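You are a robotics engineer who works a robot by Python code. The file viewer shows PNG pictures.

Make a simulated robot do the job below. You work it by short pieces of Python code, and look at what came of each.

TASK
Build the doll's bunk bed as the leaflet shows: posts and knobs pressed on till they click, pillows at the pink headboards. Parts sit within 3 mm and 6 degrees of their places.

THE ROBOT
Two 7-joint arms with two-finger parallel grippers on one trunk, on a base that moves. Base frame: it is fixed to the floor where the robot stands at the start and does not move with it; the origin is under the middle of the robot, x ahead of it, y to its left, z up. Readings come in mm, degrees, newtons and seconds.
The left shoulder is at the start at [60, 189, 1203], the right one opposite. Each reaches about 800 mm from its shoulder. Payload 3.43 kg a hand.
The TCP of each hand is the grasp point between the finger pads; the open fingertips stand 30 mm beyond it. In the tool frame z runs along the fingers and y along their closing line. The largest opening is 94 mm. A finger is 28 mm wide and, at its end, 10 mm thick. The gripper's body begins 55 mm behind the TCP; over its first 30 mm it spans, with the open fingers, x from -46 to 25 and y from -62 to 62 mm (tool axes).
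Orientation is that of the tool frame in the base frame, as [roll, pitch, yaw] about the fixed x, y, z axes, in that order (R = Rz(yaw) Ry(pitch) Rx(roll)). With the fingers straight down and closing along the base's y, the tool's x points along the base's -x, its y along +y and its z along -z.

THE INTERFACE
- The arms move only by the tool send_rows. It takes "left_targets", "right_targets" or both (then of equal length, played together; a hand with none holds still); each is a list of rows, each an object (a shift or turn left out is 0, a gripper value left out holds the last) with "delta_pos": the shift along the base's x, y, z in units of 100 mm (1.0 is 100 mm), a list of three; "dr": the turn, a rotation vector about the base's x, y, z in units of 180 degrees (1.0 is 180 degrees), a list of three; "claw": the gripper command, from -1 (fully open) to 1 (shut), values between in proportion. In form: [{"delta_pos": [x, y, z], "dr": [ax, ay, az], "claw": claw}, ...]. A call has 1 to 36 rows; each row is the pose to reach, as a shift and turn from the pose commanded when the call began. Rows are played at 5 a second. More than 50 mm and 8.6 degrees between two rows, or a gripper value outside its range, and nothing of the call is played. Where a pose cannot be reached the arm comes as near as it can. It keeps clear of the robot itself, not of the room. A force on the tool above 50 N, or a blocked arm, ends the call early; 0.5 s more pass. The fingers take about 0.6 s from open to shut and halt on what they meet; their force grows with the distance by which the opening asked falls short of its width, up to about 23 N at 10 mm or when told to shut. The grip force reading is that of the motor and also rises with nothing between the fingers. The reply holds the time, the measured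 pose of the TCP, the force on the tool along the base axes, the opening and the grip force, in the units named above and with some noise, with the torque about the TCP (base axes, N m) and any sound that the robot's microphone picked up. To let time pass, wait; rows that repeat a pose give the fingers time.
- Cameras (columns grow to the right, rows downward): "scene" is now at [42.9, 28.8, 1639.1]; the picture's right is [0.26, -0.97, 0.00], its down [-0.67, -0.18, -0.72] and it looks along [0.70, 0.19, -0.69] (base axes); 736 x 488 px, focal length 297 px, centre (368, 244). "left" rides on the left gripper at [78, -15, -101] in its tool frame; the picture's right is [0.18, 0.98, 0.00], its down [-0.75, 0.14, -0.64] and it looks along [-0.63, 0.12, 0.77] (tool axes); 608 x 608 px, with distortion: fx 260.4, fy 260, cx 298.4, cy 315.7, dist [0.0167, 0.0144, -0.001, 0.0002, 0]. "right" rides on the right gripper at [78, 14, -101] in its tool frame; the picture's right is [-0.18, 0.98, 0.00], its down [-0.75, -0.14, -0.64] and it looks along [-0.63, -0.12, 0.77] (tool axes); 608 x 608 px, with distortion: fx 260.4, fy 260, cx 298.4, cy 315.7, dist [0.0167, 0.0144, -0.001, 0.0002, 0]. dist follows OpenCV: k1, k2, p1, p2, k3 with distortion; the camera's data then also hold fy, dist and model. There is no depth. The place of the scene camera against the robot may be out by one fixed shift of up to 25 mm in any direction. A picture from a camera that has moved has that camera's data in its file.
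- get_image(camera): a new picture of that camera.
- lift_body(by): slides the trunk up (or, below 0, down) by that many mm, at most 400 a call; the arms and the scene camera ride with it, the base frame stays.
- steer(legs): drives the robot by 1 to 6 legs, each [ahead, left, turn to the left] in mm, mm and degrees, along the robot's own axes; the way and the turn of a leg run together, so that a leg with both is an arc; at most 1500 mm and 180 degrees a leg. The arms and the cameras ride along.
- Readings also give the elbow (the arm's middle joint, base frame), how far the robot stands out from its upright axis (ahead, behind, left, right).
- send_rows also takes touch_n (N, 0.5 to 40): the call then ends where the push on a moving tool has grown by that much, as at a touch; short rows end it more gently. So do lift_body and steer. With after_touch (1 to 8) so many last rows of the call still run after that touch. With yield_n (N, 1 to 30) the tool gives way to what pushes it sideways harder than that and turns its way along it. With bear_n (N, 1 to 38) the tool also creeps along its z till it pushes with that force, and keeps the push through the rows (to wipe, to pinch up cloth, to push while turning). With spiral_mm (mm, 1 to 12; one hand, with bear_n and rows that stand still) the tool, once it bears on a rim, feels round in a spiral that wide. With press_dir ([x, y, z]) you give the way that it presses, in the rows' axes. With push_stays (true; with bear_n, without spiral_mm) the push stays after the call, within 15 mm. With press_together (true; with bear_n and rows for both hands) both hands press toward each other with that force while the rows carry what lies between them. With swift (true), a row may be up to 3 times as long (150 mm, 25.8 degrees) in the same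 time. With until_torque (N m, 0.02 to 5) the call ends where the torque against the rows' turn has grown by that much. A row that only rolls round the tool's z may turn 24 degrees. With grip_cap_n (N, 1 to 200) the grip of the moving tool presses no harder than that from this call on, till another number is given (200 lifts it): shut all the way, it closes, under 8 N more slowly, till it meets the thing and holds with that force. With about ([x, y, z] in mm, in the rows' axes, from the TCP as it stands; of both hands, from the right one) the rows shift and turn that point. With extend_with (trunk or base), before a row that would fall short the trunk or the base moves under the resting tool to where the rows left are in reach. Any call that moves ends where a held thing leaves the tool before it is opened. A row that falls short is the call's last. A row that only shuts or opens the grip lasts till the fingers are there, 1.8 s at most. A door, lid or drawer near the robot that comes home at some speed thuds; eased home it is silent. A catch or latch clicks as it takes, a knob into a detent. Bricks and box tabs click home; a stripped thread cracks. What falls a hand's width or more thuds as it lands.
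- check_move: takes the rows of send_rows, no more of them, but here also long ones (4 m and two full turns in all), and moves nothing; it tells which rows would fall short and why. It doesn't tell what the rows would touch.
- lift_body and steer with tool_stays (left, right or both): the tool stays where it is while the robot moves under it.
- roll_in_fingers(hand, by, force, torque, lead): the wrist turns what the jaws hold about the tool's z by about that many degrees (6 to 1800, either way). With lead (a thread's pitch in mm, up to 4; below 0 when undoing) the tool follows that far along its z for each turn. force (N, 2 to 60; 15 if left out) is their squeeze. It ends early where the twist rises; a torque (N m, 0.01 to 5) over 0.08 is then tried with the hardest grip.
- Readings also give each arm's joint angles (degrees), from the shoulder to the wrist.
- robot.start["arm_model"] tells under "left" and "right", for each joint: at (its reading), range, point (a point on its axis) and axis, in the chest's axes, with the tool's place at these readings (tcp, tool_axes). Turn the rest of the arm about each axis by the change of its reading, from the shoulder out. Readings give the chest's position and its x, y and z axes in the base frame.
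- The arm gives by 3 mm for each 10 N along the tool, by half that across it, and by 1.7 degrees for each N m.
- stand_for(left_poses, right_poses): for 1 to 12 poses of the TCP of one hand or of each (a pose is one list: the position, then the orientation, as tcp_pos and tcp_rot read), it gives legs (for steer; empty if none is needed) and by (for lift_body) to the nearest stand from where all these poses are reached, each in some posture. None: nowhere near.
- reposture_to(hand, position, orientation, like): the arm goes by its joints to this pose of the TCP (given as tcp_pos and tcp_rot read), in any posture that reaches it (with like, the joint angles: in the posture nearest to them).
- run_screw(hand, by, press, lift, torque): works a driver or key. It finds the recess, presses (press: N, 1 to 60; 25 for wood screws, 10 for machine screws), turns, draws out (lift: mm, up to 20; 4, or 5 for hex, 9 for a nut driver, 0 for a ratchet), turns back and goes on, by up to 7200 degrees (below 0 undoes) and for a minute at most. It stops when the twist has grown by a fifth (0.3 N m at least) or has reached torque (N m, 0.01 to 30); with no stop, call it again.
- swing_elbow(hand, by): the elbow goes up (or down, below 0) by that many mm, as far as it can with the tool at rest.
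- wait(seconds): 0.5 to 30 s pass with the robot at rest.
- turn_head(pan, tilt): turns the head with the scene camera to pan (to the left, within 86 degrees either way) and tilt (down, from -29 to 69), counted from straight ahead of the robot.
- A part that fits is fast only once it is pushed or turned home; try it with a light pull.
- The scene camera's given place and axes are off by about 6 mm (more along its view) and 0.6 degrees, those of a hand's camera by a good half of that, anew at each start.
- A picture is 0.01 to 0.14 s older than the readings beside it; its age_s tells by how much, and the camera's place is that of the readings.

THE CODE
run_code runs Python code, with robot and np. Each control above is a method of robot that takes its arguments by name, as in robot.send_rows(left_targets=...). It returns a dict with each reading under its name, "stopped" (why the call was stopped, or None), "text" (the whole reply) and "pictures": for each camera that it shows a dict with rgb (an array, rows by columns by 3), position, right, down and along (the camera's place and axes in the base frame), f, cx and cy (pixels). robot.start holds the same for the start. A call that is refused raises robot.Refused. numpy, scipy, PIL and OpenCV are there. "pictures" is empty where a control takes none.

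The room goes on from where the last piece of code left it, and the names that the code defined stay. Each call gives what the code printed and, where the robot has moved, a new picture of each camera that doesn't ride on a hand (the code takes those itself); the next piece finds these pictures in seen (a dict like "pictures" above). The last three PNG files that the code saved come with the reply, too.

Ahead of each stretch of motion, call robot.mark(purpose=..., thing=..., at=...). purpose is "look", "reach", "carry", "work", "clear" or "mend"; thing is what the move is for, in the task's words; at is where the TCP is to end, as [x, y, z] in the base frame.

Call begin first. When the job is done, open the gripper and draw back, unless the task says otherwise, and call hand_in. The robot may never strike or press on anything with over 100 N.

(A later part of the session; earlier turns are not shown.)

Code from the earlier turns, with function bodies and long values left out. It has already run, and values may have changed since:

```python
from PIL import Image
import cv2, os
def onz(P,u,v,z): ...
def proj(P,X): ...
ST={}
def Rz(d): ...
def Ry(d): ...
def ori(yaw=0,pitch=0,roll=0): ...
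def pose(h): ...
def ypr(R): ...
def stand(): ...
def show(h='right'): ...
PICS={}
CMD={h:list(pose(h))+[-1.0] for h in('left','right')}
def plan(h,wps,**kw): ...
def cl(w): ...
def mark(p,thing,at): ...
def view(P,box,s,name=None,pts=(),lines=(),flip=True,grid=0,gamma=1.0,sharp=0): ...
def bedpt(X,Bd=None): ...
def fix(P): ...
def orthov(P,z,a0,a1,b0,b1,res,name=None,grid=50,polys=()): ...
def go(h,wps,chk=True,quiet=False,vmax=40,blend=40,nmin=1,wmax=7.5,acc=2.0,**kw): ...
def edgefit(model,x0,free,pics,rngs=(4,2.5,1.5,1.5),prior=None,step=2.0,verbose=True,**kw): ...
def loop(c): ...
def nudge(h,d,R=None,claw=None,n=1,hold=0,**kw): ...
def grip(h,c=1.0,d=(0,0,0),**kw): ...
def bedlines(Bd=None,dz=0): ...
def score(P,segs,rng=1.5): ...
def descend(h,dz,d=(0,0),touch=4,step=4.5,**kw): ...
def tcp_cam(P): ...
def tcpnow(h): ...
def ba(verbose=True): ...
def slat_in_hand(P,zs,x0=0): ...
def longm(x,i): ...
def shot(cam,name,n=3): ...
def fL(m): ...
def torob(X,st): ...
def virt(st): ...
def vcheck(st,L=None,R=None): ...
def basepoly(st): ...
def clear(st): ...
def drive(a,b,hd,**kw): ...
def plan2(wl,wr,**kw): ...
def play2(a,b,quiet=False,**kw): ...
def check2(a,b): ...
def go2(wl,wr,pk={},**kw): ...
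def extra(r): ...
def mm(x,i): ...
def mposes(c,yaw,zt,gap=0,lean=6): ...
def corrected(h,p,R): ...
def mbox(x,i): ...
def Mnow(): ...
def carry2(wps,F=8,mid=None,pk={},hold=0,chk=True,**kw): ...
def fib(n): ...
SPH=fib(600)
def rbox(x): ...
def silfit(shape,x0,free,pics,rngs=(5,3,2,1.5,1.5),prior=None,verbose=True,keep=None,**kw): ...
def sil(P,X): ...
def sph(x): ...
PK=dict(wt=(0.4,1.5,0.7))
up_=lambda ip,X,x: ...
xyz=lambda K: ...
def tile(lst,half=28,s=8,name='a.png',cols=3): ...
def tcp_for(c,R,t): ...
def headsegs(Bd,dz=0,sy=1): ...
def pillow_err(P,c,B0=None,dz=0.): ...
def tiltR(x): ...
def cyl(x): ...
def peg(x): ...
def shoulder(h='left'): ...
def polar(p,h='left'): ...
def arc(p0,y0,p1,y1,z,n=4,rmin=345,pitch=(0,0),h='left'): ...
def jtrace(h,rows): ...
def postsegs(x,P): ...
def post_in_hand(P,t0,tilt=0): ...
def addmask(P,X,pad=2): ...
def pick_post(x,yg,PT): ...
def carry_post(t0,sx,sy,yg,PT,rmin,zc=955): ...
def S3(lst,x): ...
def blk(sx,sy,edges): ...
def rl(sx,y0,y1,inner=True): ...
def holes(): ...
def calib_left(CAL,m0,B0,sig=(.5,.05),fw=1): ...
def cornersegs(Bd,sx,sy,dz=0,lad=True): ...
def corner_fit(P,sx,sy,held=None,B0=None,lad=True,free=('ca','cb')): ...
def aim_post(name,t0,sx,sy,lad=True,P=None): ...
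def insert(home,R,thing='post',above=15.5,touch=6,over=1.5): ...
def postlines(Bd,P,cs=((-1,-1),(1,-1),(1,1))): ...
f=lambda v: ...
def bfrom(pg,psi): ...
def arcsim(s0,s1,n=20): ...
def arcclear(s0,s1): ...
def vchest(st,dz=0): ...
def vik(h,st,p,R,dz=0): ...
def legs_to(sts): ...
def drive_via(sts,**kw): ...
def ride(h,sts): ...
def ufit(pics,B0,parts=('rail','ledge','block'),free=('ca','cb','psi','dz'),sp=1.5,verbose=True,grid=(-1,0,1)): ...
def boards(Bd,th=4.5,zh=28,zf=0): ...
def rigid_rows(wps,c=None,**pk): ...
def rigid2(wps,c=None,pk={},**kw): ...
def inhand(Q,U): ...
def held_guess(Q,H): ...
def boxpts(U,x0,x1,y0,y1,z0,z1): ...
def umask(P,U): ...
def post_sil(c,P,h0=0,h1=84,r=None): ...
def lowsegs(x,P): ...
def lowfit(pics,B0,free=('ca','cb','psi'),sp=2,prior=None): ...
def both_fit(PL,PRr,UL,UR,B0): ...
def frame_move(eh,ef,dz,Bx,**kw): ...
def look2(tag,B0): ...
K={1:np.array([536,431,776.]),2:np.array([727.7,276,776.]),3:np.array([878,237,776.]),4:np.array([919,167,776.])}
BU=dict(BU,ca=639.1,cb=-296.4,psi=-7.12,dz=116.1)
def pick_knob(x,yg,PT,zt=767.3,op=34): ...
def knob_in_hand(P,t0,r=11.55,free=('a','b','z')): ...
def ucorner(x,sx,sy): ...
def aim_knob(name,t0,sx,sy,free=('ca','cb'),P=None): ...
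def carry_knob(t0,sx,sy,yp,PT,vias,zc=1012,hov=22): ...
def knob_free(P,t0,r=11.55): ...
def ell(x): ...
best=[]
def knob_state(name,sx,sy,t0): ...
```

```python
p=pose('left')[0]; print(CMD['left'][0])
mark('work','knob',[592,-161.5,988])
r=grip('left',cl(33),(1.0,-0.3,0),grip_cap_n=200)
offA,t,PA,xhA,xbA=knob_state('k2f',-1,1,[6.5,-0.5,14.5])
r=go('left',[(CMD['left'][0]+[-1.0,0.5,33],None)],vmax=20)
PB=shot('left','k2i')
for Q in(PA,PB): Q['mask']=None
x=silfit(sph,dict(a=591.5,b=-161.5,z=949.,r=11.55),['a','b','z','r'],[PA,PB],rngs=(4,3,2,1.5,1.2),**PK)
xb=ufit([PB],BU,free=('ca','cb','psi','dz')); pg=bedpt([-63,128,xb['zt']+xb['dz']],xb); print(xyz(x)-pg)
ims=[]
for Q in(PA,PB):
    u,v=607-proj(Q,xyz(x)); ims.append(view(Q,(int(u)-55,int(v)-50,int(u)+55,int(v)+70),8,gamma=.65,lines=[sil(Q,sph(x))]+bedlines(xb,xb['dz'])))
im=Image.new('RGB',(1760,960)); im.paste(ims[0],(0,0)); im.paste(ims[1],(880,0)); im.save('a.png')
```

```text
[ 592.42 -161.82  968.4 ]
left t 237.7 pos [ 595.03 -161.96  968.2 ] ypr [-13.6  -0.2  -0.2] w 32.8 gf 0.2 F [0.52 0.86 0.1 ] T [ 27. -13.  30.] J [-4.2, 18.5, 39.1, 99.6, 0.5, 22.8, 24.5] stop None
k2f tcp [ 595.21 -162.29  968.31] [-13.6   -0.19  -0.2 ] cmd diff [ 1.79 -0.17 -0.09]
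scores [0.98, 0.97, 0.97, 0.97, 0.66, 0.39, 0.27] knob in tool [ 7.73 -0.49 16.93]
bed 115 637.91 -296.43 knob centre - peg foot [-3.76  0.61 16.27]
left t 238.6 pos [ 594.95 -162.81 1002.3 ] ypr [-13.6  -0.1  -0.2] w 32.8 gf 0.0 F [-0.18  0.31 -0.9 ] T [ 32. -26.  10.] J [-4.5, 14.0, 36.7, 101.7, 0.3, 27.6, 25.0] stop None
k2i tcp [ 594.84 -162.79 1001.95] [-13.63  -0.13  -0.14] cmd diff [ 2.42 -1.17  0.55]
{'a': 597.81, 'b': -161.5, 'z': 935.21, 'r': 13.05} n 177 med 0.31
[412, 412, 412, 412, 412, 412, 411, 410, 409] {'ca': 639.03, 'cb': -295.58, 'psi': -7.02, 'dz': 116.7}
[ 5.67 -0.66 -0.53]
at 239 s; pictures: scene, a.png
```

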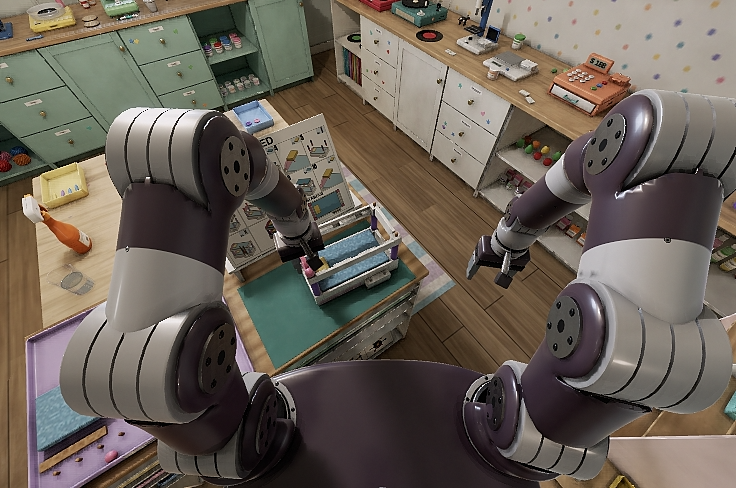

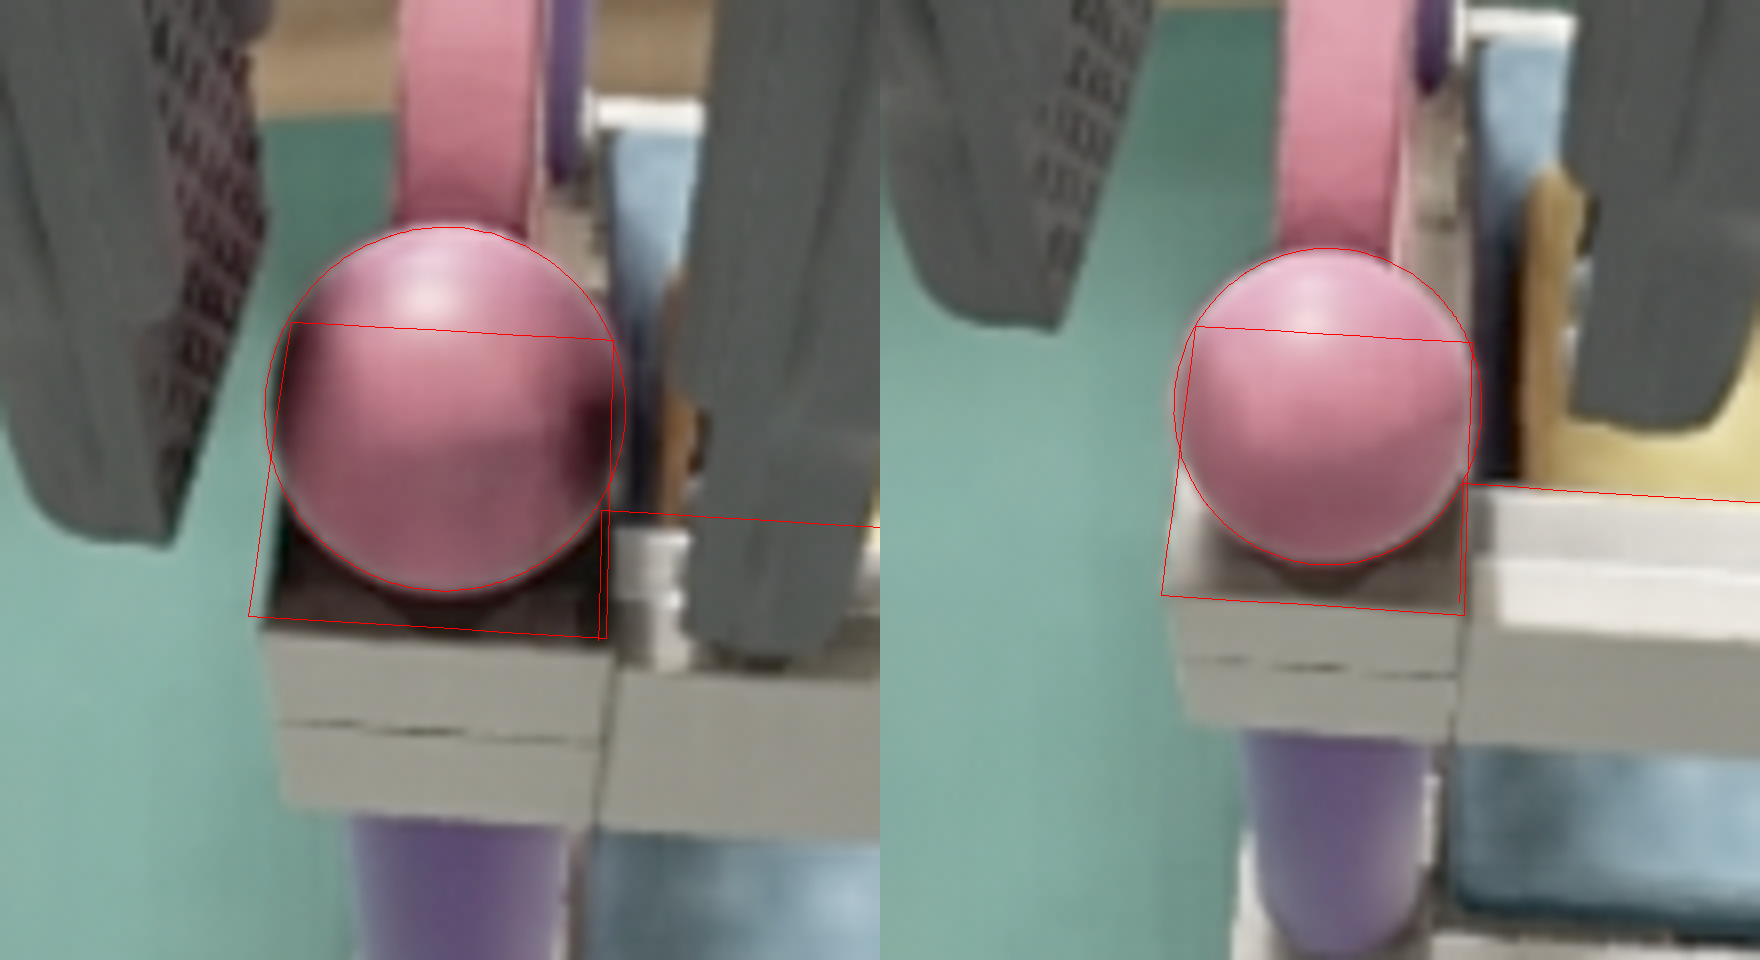

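```python
x=silfit(sph,dict(a=pg[0],b=pg[1],z=pg[2]+12,r=11.55),['z'],[PB],rngs=(4,3,2,1.5,1.2),**PK); print('height on axis',x['z']-pg[2])
x=silfit(sph,dict(a=pg[0],b=pg[1],z=pg[2]+12,r=11.55),['a','b','z'],[PB],rngs=(4,3,2,1.5,1.2),**PK); print(xyz(x)-pg)
p=tcpnow('left')[0]; d=pg[:2]-p[:2]; print(d)
mark('work','knob',[pg[0],pg[1],988])
r=grip('left',1.0,(d[0],d[1],-4))
r=descend('left',13,touch=16,step=2.2); print(r['text'][:300])
```

```text
{'z': 947.24} n 61 med 0.31
height on axis 11.499998281830813
{'a': 589.51, 'b': -160.85, 'z': 951.49} n 81 med 0.1
[-2.63 -0.01 15.75]
[-2.7   1.95]
left t 239.2 pos [ 590.54 -161.13  996.7 ] ypr [-13.6  -0.2  -0.1] w 0.0 gf 18.0 F [ 0.   0.  -0.6] T [-4. -9. 20.] J [-4.5, 14.0, 37.3, 102.3, 0.3, 26.5, 25.0] stop None
left t 240.7 pos [ 591.17 -161.21  988.  ] ypr [-13.7  -0.1  -0.2] w 0.0 gf 18.4 F [-2.23 -0.26 10.4 ] T [ 4. 54. 40.] J [-4.4, 15.5, 38.0, 101.5, 0.4, 25.0, 24.8] stop None
  >> heard: snap
time_s: 240.7
left_tcp_pos: [602.6, 111.1, 988.0]
left_tcp_rot: [-179.8, -0.1, -168.0]
left_ft_force: [-1.9, -1.2, 10.4]
left_ft_torque: [-0.02, 0.05, 0.04]
left_gripper_width: 0.0
left_gripper_force: 18.4
left_joint angles: [-4.4, 15.5, 38.0, 101.5, 0.4, 25.0, 24.8]
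left_elbow: [459.0, 145.8, 1421.
at 241 s; pictures: scene
```

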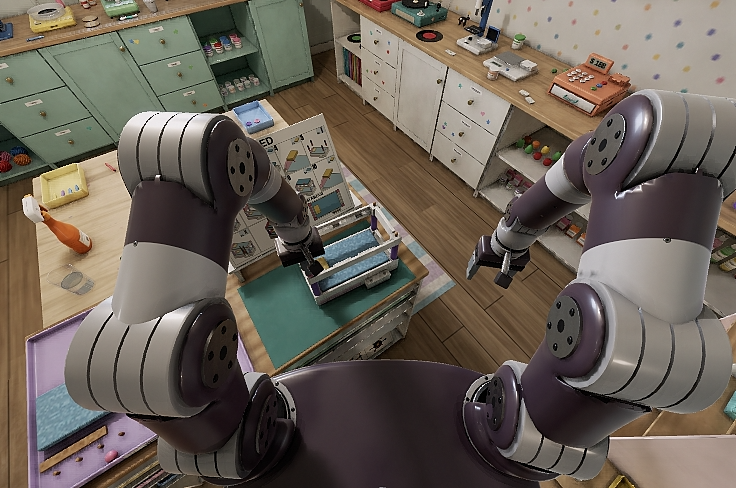

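```python
K[1]=np.array([531.5,423.5,776.5]); h1=K[1]+[0,0,75]; p=CMD['left'][0]
wps=[(p+[0,0,26],None),(np.array([630,-30,1005.]),ori(-8),cl(20)),(np.array([610,220,950.]),ori(-4),cl(38)),(h1+[2,-12,30],ori(-2)),(h1,ori(-2),cl(38))]
rows=plan('left',wps,vmax=45,blend=20); Q=jtrace('left',rows); assert Q[:,5].min()>10
mark('reach','knob',K[1]+[0,0,22])
r=go('left',wps,vmax=45,blend=20)
P=shot('left','k1h')
xk=silfit(sph,dict(a=K[1][0],b=K[1][1],z=776.6,r=11.6),['a','b'],[P],rngs=(8,4,2,1.5,1.5),**PK)
view(P,(104,204,504,604),2.4,'a.png',lines=[sil(P,sph(xk)),[(515,380,779),(515,470,779)],[(515,380,765.5),(515,470,765.5)]])
```

```text
J6 18.0 27.0 J5 1.0 J7 -63.0 24.0 J1 -4.0 96.0 err 0.0 n 17
left t 245.2 pos [534.21 423.53 852.2 ] ypr [-2.1  0.2  0.1] w 37.4 gf 0.0 F [ 0.48  0.54 -0.8 ] T [ 13.   5. -20.] J [95.7, 49.1, 34.4, 72.8, 0.2, 23.4, -63.6] stop None
k1h tcp [534.39 423.43 851.93] [-2.12  0.2   0.19] cmd diff [ 2.89 -0.07  0.43]
{'a': 531.57, 'b': 422.84} n 65 med 0.12
at 245 s; pictures: scene, a.png
```

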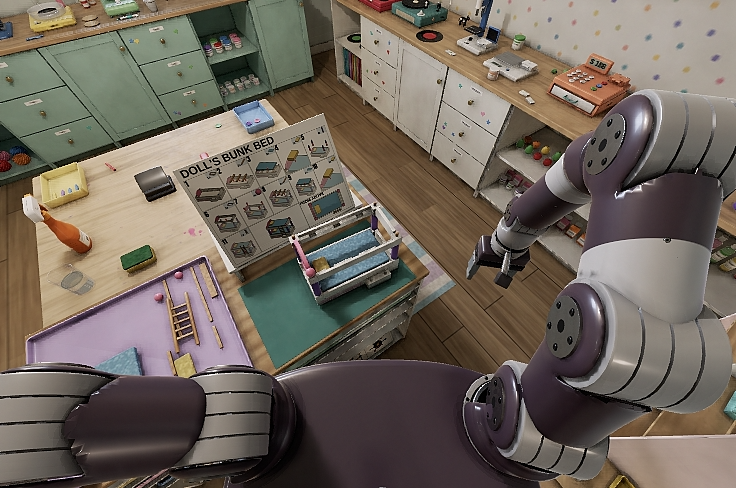

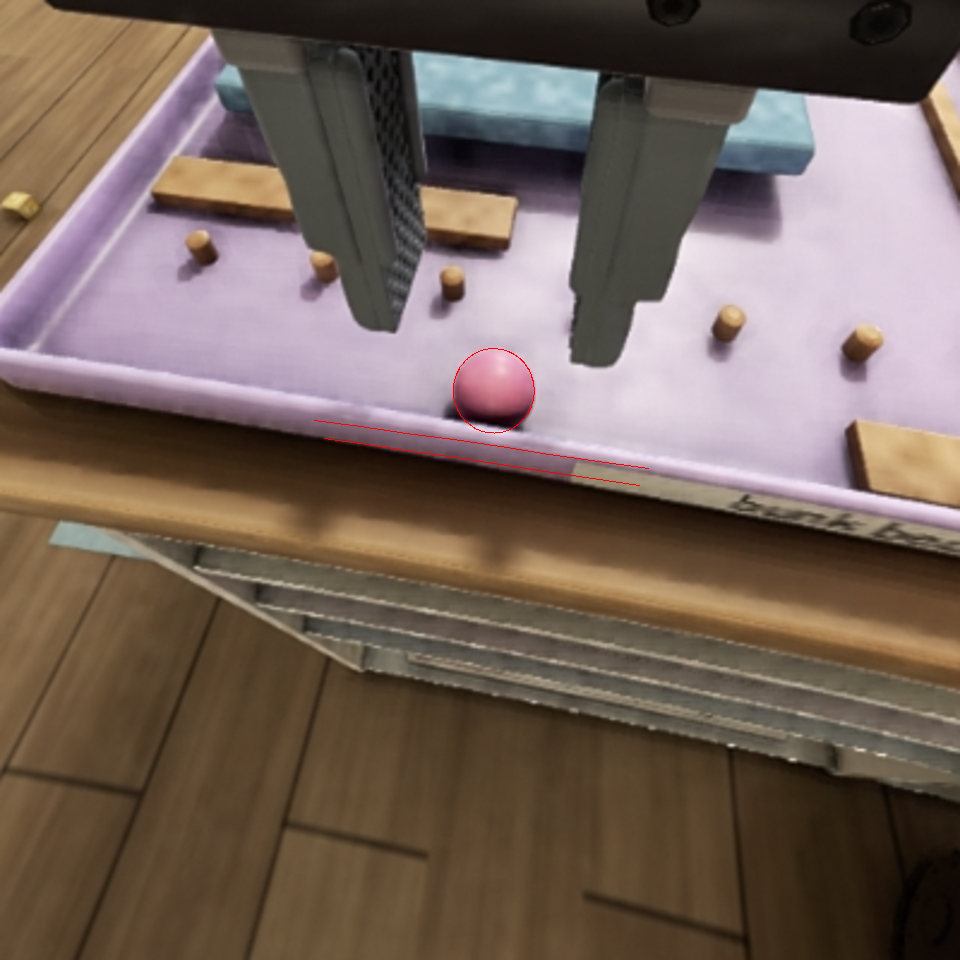

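```python
def pick_px(P,box,s,x,y,z):
    u=607-(box[0]+(x+.5)/s-.5); v=607-(box[1]+(y+.5)/s-.5); return onz(P,u,v,z)
for x,y in((200,379),(490,424),(800,483)): print(pick_px(P,(104,204),2.4,x,y,779))
view(P,(250,320,380,420),8,'a.png',gamma=.8,lines=[[(521,380,779),(521,470,779)]])
```

```text
[522.04 506.16 779.  ]
[520.68 422.32 779.  ]
[517.32 341.97 779.  ]
at 245 s; pictures: a.png
```

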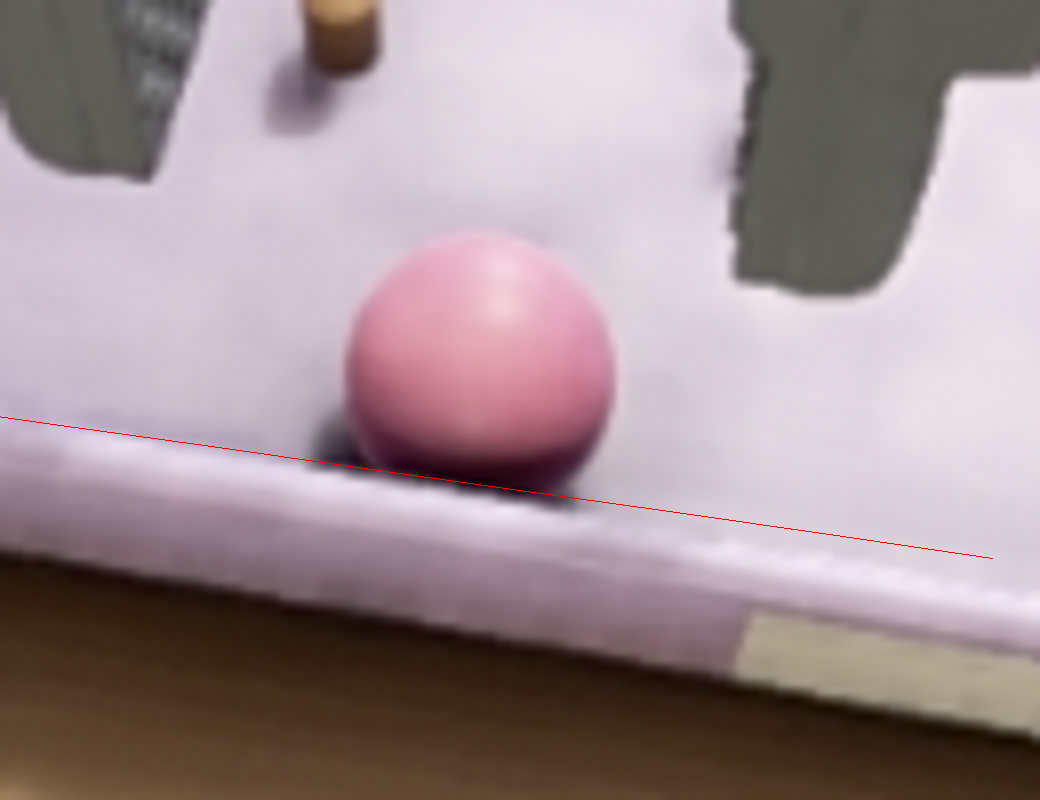

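```python
xo=dict(xk,a=xk['a']+4.8)
g,R,e=pick_knob(xo,-2,0,zt=768.3); show('left')
P=shot('left','k1g'); Q=dict(P)
xk2=silfit(sph,dict(xk),['a','b'],[P],rngs=(3,2,1.5,1.5),**PK); p,R=P['tcpc']; print(R.T@(xyz(xk2)-p))
view(P,(204,254,404,454),4.5,'a.png',lines=[sil(P,sph(xk2))])
```

```text
err [0.48 0.47 1.55] s 21.699999999999932
left t 246.6 pos [536.55 423.07 800.1 ] ypr [-2.1  0.1  0. ] w 33.7 gf 0.1 F [ 0.41 -0.31  0.3 ] T [ 0.  0. 10.] J [95.4, 58.8, 33.7, 66.1, 0.1, 21.2, -63.3] stop None
k1g tcp [536.84 423.31 799.85] [-2.12  0.12  0.09] cmd diff [2.21 0.43 0.81]
{'a': 530.77, 'b': 423.1} n 81 med 0.17
[ 6.11 -0.48 23.24]
at 247 s; pictures: scene, a.png
```

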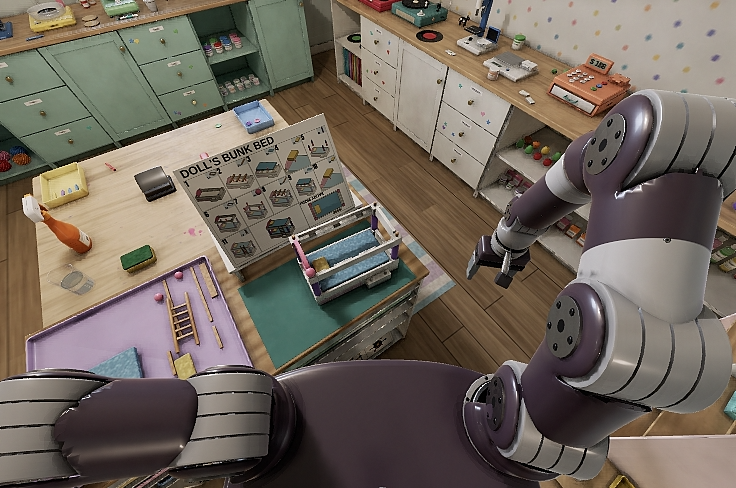

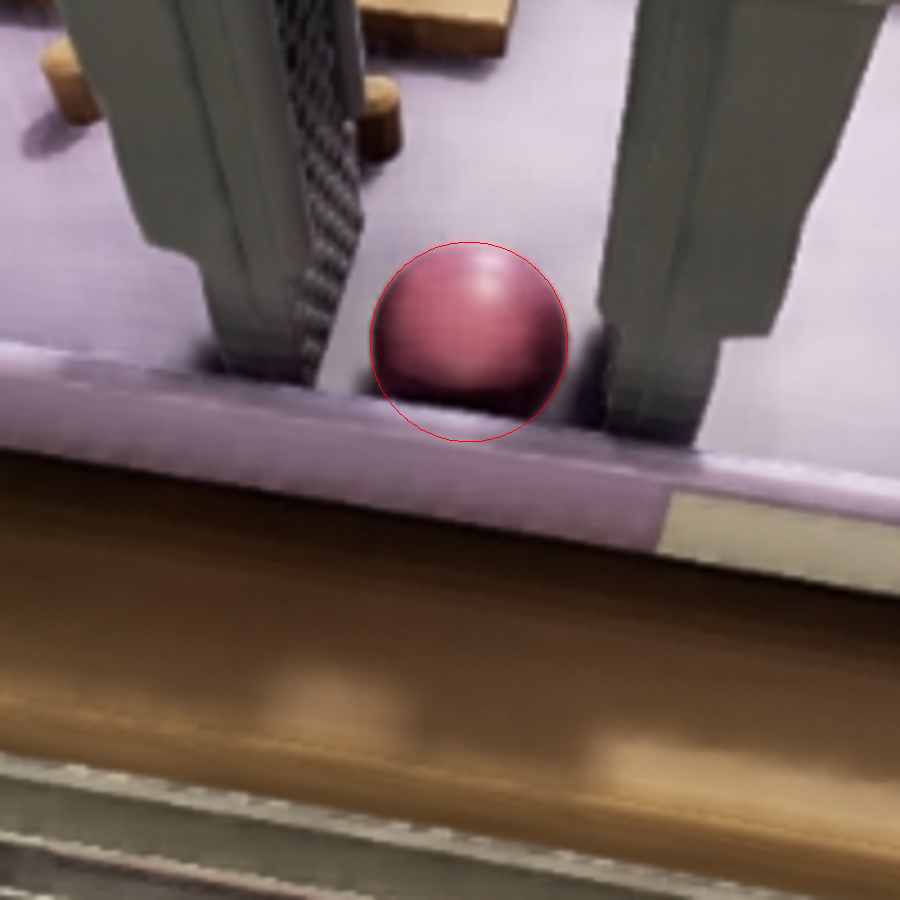

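```python
r=grip('left',1.0,(-1.8,-0.2,-1.0))
p,R=tcpnow('left'); t0=R.T@(xyz(xk2)-p); t0[1]=0; print(t0)
assert 21<ST['left_gripper_width']<24
p=CMD['left'][0].copy()
Rp=ori(-14,0); home=bedpt([63,128,935.1+11.5],BU)-Rp@t0; tg=home+[0,0,22]
wps=[(p+[3,0,45],None),(np.array([620,230,950.]),ori(-5)),(np.array([705,-70,1012.]),ori(-11)),(np.r_[tg[:2],1010],Rp),(tg,None)]
rows=plan('left',wps,vmax=45,wmax=8.2,blend=22); Q=jtrace('left',rows); assert Q[:,5].min()>10
mark('carry','knob',home); r=go('left',wps,vmax=45,wmax=8.2,blend=22)
home,R,P,xh,xb=aim_knob('k1a',t0,1,1); print(home)
```

```text
left t 247.3 pos [533.72 423.43 799.9 ] ypr [-2.1  0.1  0. ] w 22.7 gf 22.9 F [ 0.49 -0.13 -0.3 ] T [ 40.  -8. -10.] J [95.7, 58.8, 33.8, 66.1, 0.1, 21.1, -63.5] stop None
[ 3.08  0.   22.8 ]
J6 19.0 42.0 J5 0.0 J7 -63.0 16.0 J1 4.0 96.0 err 0.0 n 18
left t 252.0 pos [ 721.25 -177.1   991.5 ] ypr [-14.2   0.4   0.4] w 22.7 gf 23.3 F [-0.18  0.09 -0.3 ] T [-36.  -5.   0.] J [4.0, 35.0, 26.6, 77.2, -0.7, 40.9, 16.7] stop None
k1a tcp [ 722.01 -177.22  991.83] [-14.25   0.38   0.32] cmd diff [1.54 0.72 0.43]
{'a': 716.54, 'b': -176.01, 'z': 971.49} n 49 med 0.3
knob in tool [ 5.74 -0.28 20.3 ]
bed 147 {'ca': 637.86, 'cb': -295.17}
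knob centre - peg foot [ 0.3  -0.05 36.35]
[ 721.71 -177.18  966.98]
at 252 s; pictures: scene, a.png
```

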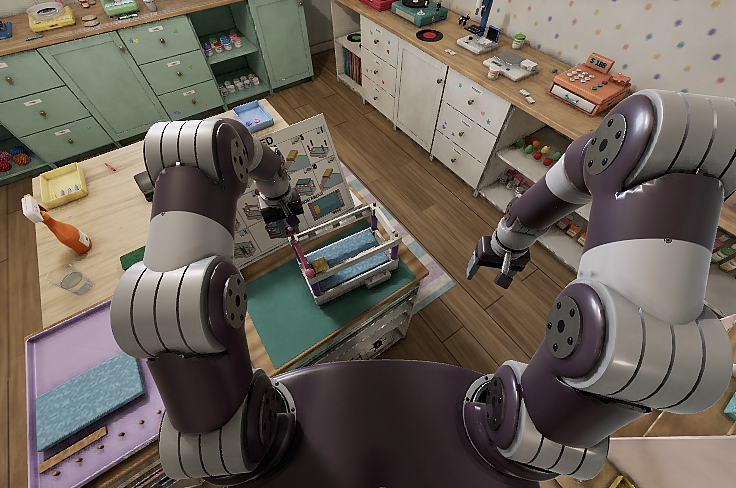

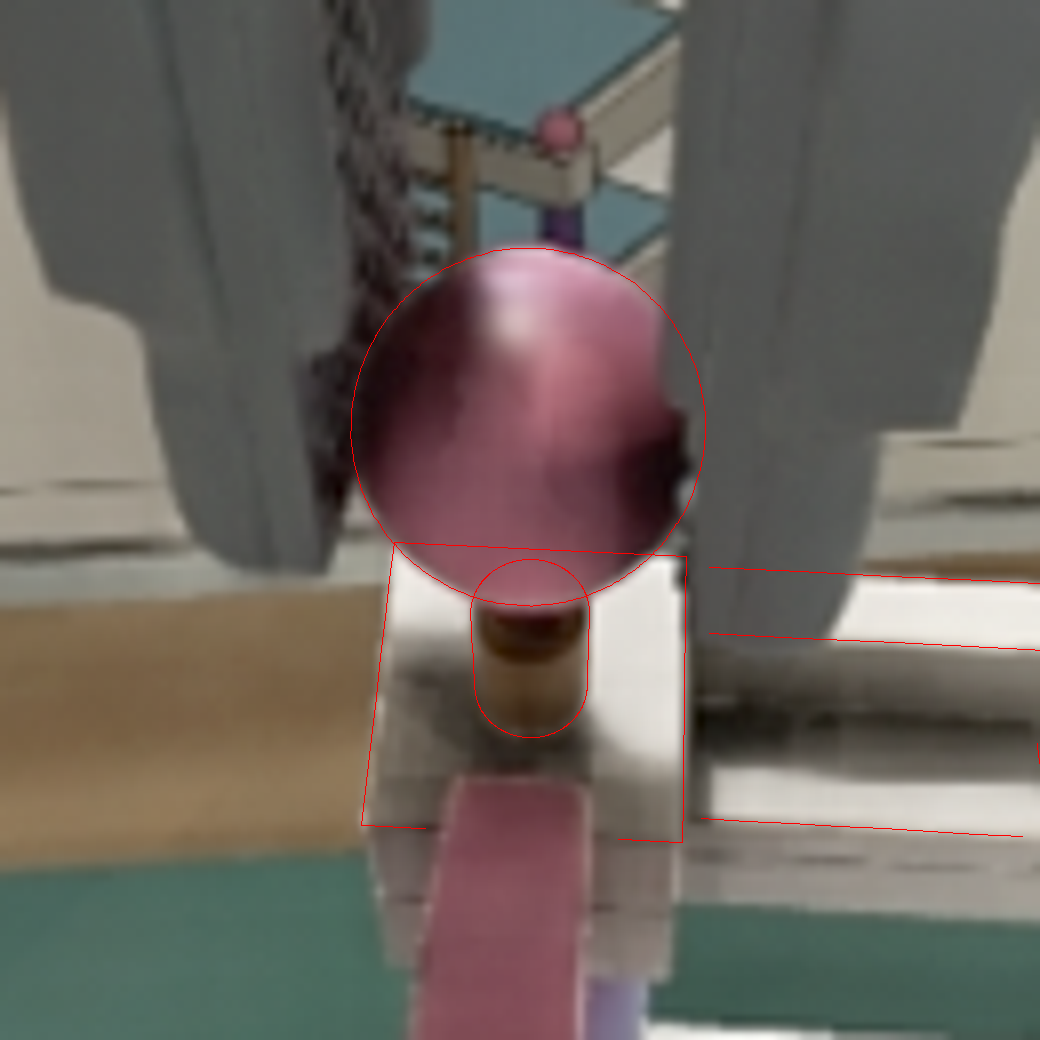

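```python
def knob_in_hand(P,t0,r=11.55):
    p,R=P['tcpc']; c=p+R@np.array(t0); Q=dict(P); Q['mask']=None
    def keep(ip,Xs,x):
        d=(Xs-xyz(x))@R; return np.abs(d[:,1])<0.72*r
    x=silfit(sph,dict(a=c[0],b=c[1],z=c[2],r=r),['a','b','r'],[Q],rngs=(4,2.5,1.5,1.2),prior=dict(r=.3),keep=keep,**PK)
    t=R.T@(xyz(x)-p); print('knob in tool',t); return x,t
t0=np.array([4.1,0,23.0])
home,R,P,xh,xb=aim_knob('k1a',t0,1,1,P=P); print(home)
r,e=insert(home,ori(-14.1),'knob',above=16,touch=15,over=4.5)
off,t,P,xh,xb=knob_state('k1b',1,1,t0)
```

```text
{'a': 718.28, 'b': -176.12, 'r': 11.84} n 47 med 0.22
knob in tool [ 4.05  0.02 23.  ]
bed 147 {'ca': 637.86, 'cb': -295.17}
knob centre - peg foot [ 2.04 -0.16 33.67]
[ 719.98 -177.06  969.67]
above [-0.36 -0.36 15.93]
left t 254.8 pos [ 719.57 -178.51  968.5 ] ypr [-14.4   0.2   0. ] w 22.2 gf 23.8 F [-1.9  -1.42  8.8 ] T [17. 58. 10.] J [4.2, 37.6, 27.7, 76.3, 0.0, 38.2, 16.0] stop None
  >> heard: snap
down [-0.37 -1.02 -1.16]
k1b tcp [ 719.61 -178.09  968.51] [-14.33   0.21  -0.02] cmd diff [ 0.92 -0.55  3.7 ]
scores [0.68, 0.68, 0.67, 0.58, 0.54, 0.46, 0.43] knob in tool [ 6.59 -0.43 19.34]
bed 105 637.85 -297.01 knob centre - peg foot [-3.05  0.91 14.  ]
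at 255 s; pictures: scene, a.png
```

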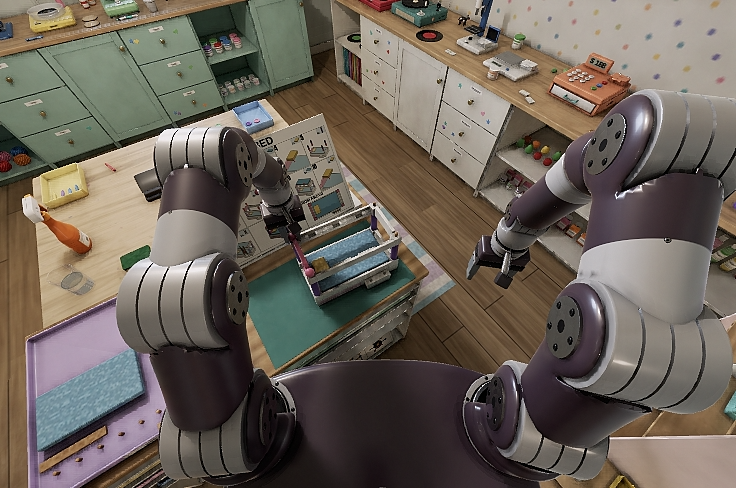

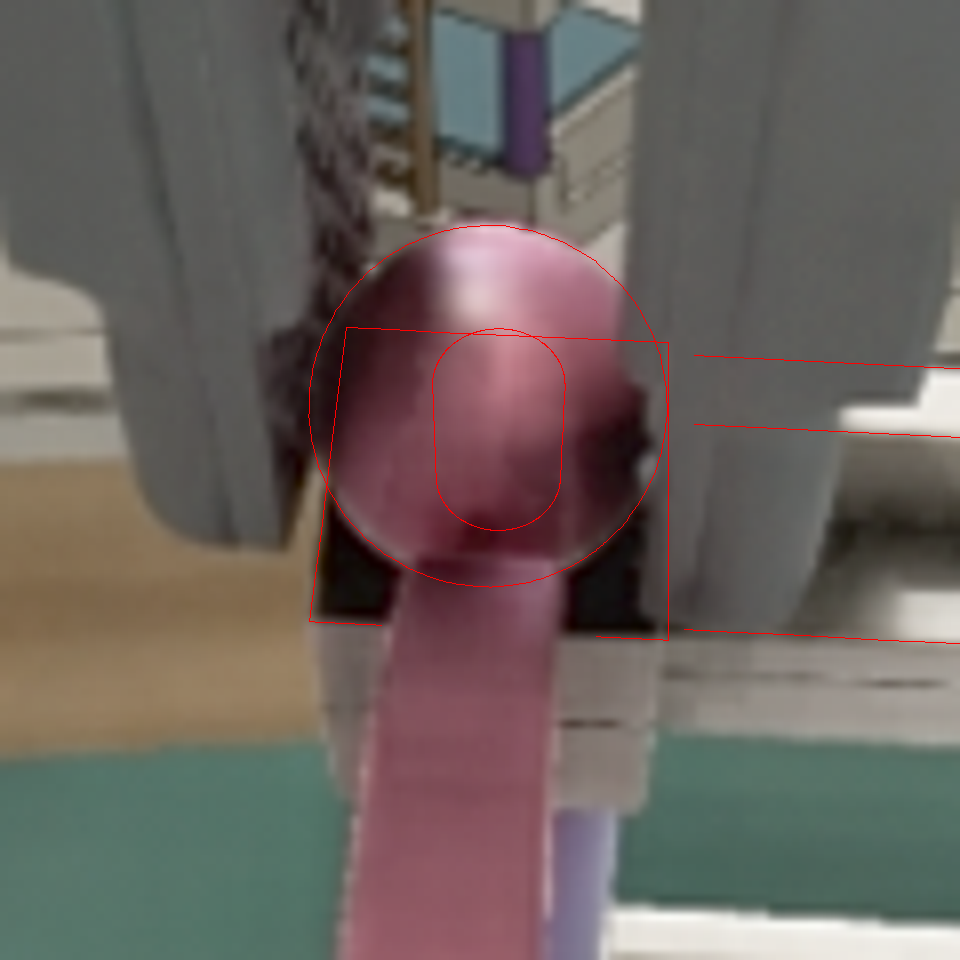

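```python
Q=fix(PICS['ufR']); i1=orthov(Q,772,700,960,60,300,.3,grid=20); i2=orthov(fix(PICS['ufR4']),772,700,960,60,300,.3,grid=20)
im=Image.new('RGB',(i1.width*2,i1.height)); im.paste(i1,(0,0)); im.paste(i2,(i1.width,0)); im.save('a.png')
```

```text
at 255 s; pictures: a.png
```

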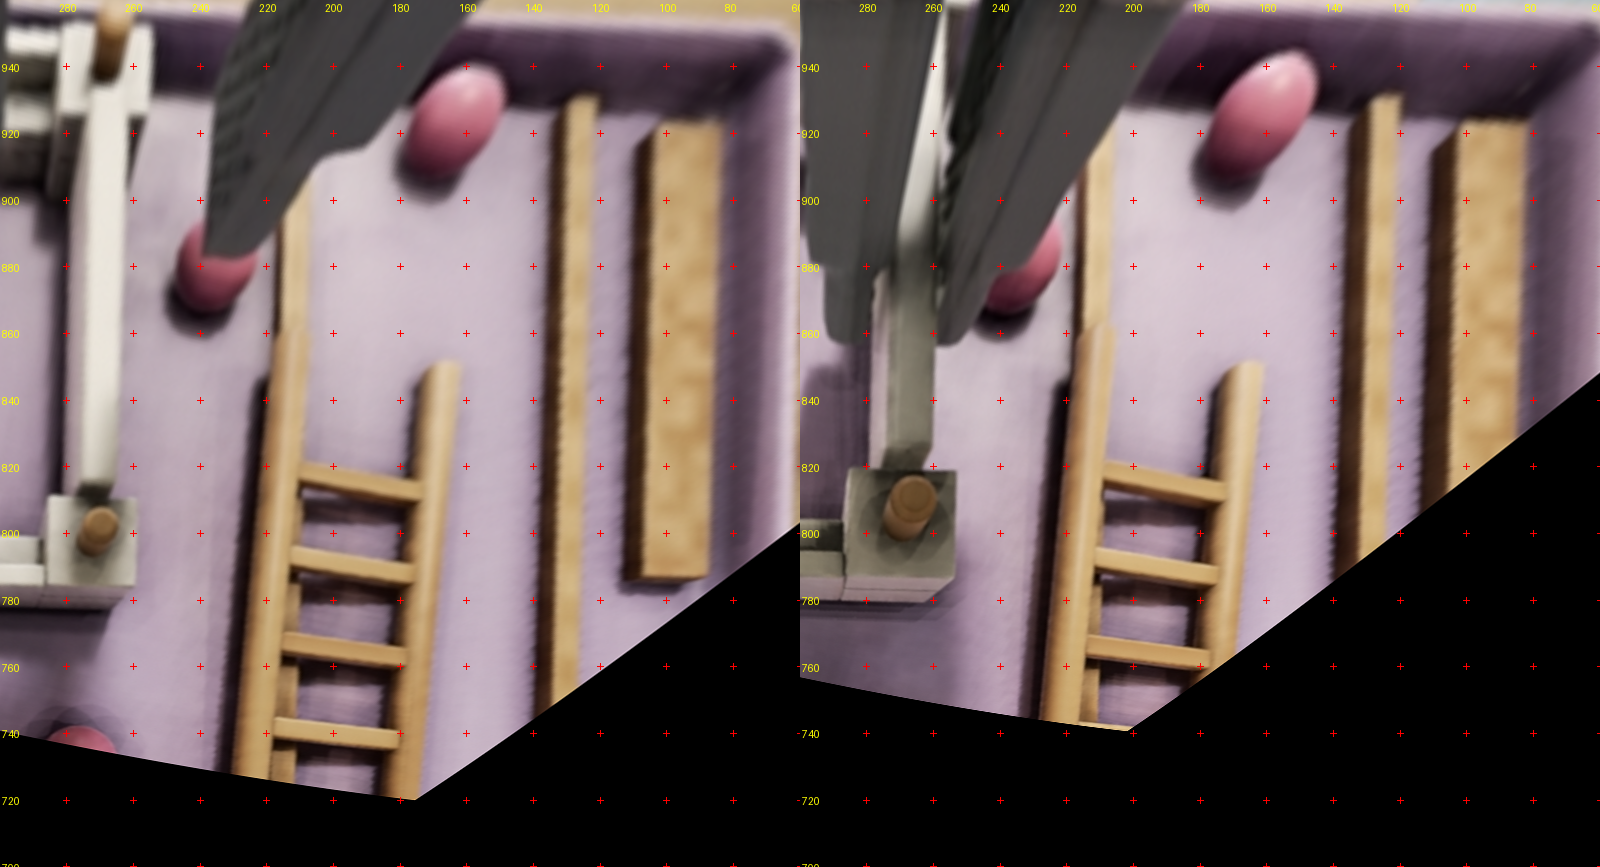

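```python
def ori_t(yaw,T,phi):
    return Rz(phi)@Ry(-T)@Rz(-phi)@ori(yaw)
print(ori_t(0,10,0)-ori(0,10))
K[3]=np.array([877.5,237.2,776.5]); R3=ori_t(82,8,19); print(R3[:,2],vik('left',stand(),K[3]-24*R3[:,2],R3))
R3p=Rz(-94)@R3; print(ypr(R3p),vik('left',stand(),bedpt([-63,-128,946],BU)-24*R3p[:,2],R3p))
p=CMD['left'][0].copy(); h3=K[3]-24*R3[:,2]+[-4,0,52]
mark('clear','knob',p+[0,0,45])
r=grip('left',cl(35),(0.6,0,3.5),quiet=True); p=CMD['left'][0].copy()
wps=[(p+[-2,0,48],None),(np.array([735,-40,1010.]),ori_t(12,2,-10)),(np.array([790,150,955.]),ori_t(52,5,12)),(h3+[-8,-4,25],R3),(h3,R3,cl(38))]
rows=plan('left',wps,vmax=45,wmax=8.2,blend=14); Q=jtrace('left',rows); assert Q[:,5].min()>10
for w in rows: print(w[0].round(),round(ypr(w[1])[0]),end='; ')
```

```text
[[0. 0. 0.]
 [0. 0. 0.]
 [0. 0. 0.]]
[ 0.13  0.05 -0.99] (array([53., 95.,  1., 31.,  0., 45., 63.]), np.float64(0.0), 577)
[-11.77   3.62  -7.14] (array([-28.,  46.,  21.,  68.,   3.,  37.,  48.]), np.float64(0.0), 517)
J6 32.0 43.0 J5 1.0 J7 16.0 63.0 J1 4.0 53.0 err 0.0 n 15
[ 719. -178.  984.] -14; [ 719. -167. 1016.] -12; [ 724. -124. 1014.] -4; [ 730.  -81. 1012.] 4; [ 736.  -39. 1009.] 12; [746.  -1. 999.] 20; [757.  38. 988.] 28; [769.  76. 976.] 36; [780. 114. 965.] 45; [792. 151. 953.] 53; [811. 173. 933.] 61; [830. 195. 912.] 69; [849. 217. 891.] 77; [866. 234. 867.] 82; [870. 236. 852.] 82;
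at 256 s; pictures: scene
```

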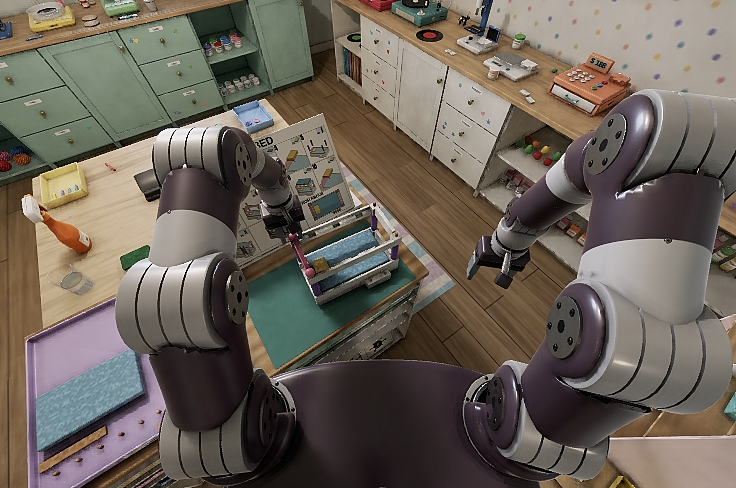

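```python
mark('reach','knob',K[3]-24*R3[:,2])
r=go('left',wps,vmax=45,wmax=8.2,blend=14)
P=shot('left','k3h')
xk=silfit(sph,dict(a=K[3][0],b=K[3][1],z=776.3,r=11.7),['a','b'],[P],rngs=(8,4,2,1.5,1.5),**PK)
view(P,(104,204,504,604),2.4,'a.png',lines=[sil(P,sph(xk))])
orthov(P,773,780,960,120,300,.2,'b.png',grid=20)
```

```text
left t 260.3 pos [871.54 236.66 853.4 ] ypr [82.   4.2 -6.9] w 38.3 gf 0.1 F [-0.14  0.62  0.3 ] T [-18.   9. -30.] J [53.2, 76.8, 13.4, 39.9, -0.7, 41.8, 63.5] stop None
k3h tcp [871.73 236.33 853.21] [81.99  4.12 -6.89] cmd diff [1.39 0.21 0.94]
{'a': 879.37, 'b': 233.89} n 73 med 0.14
at 260 s; pictures: scene, a.png, b.png
```

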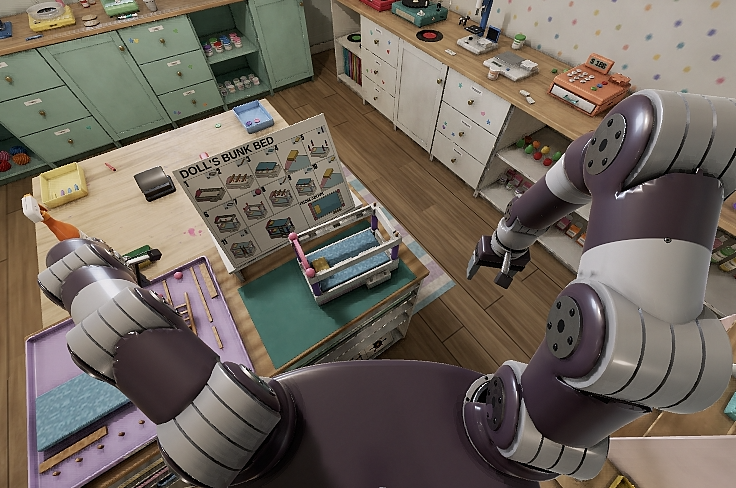

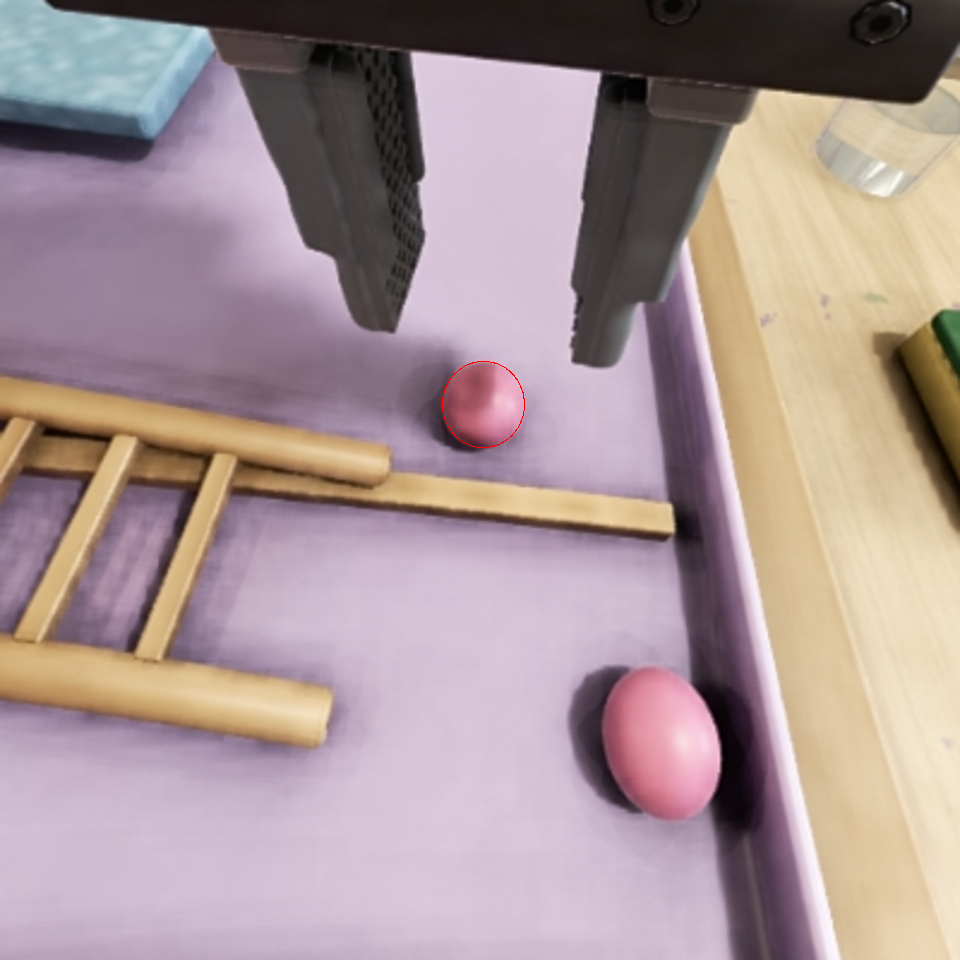

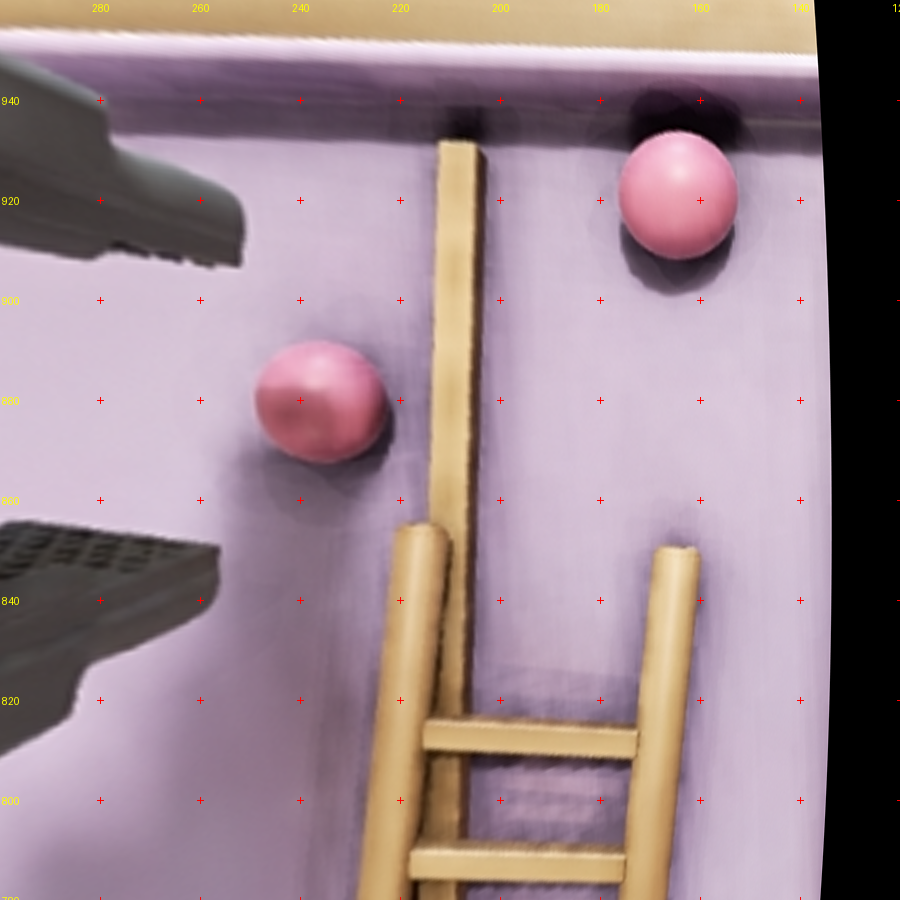

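```python
x4k=silfit(sph,dict(a=919.5,b=164.5,z=776.3,r=11.7),['a','b'],[P],rngs=(5,3,2,1.5),**PK); K[4]=xyz(x4k)
def reach_knob(x,R,t,op=33,name='kg'):
    g=xyz(x)-R@np.array(t,float); mark('reach','knob',g)
    pc,Rc=corrected('left',g+[0,0,0.7],R); pc=g+[0,0,0.7]+0.6*(pc-g-[0,0,0.7])
    r=go('left',[(pc-R[:,2]*26,Rc,cl(op)),(pc,Rc,cl(op))],vmax=16,blend=8)
    P=shot('left',name); x2=silfit(sph,dict(x),['a','b'],[P],rngs=(3,2,1.5,1.5),**PK); p,Rm=P['tcpc']; tt=Rm.T@(xyz(x2)-p); print('knob in tool',tt)
    view(P,(204,254,404,454),4.5,'a.png',lines=[sil(P,sph(x2))])
    return x2,Rm@(tt-np.array(t))
xk2,d=reach_knob(xk,R3,[2,0,24.2],op=32,name='k3g'); print(d)
```

```text
{'a': 919.73, 'b': 164.14} n 119 med 0.27
left t 261.7 pos [878.54 235.51 801.3 ] ypr [82.1  3.7 -7.1] w 31.5 gf 0.1 F [ 0.81 -0.17  0.  ] T [-4. -9. 20.] J [53.0, 92.3, 6.0, 28.5, -0.2, 45.1, 63.4] stop None
k3g tcp [878.89 235.56 801.21] [82.05  3.71 -7.08] cmd diff [3.27 0.91 0.68]
{'a': 881.09, 'b': 233.6} n 77 med 0.14
knob in tool [ 3.25  0.63 24.86]
[-0.7  -1.11 -0.82]
at 262 s; pictures: scene, a.png
```

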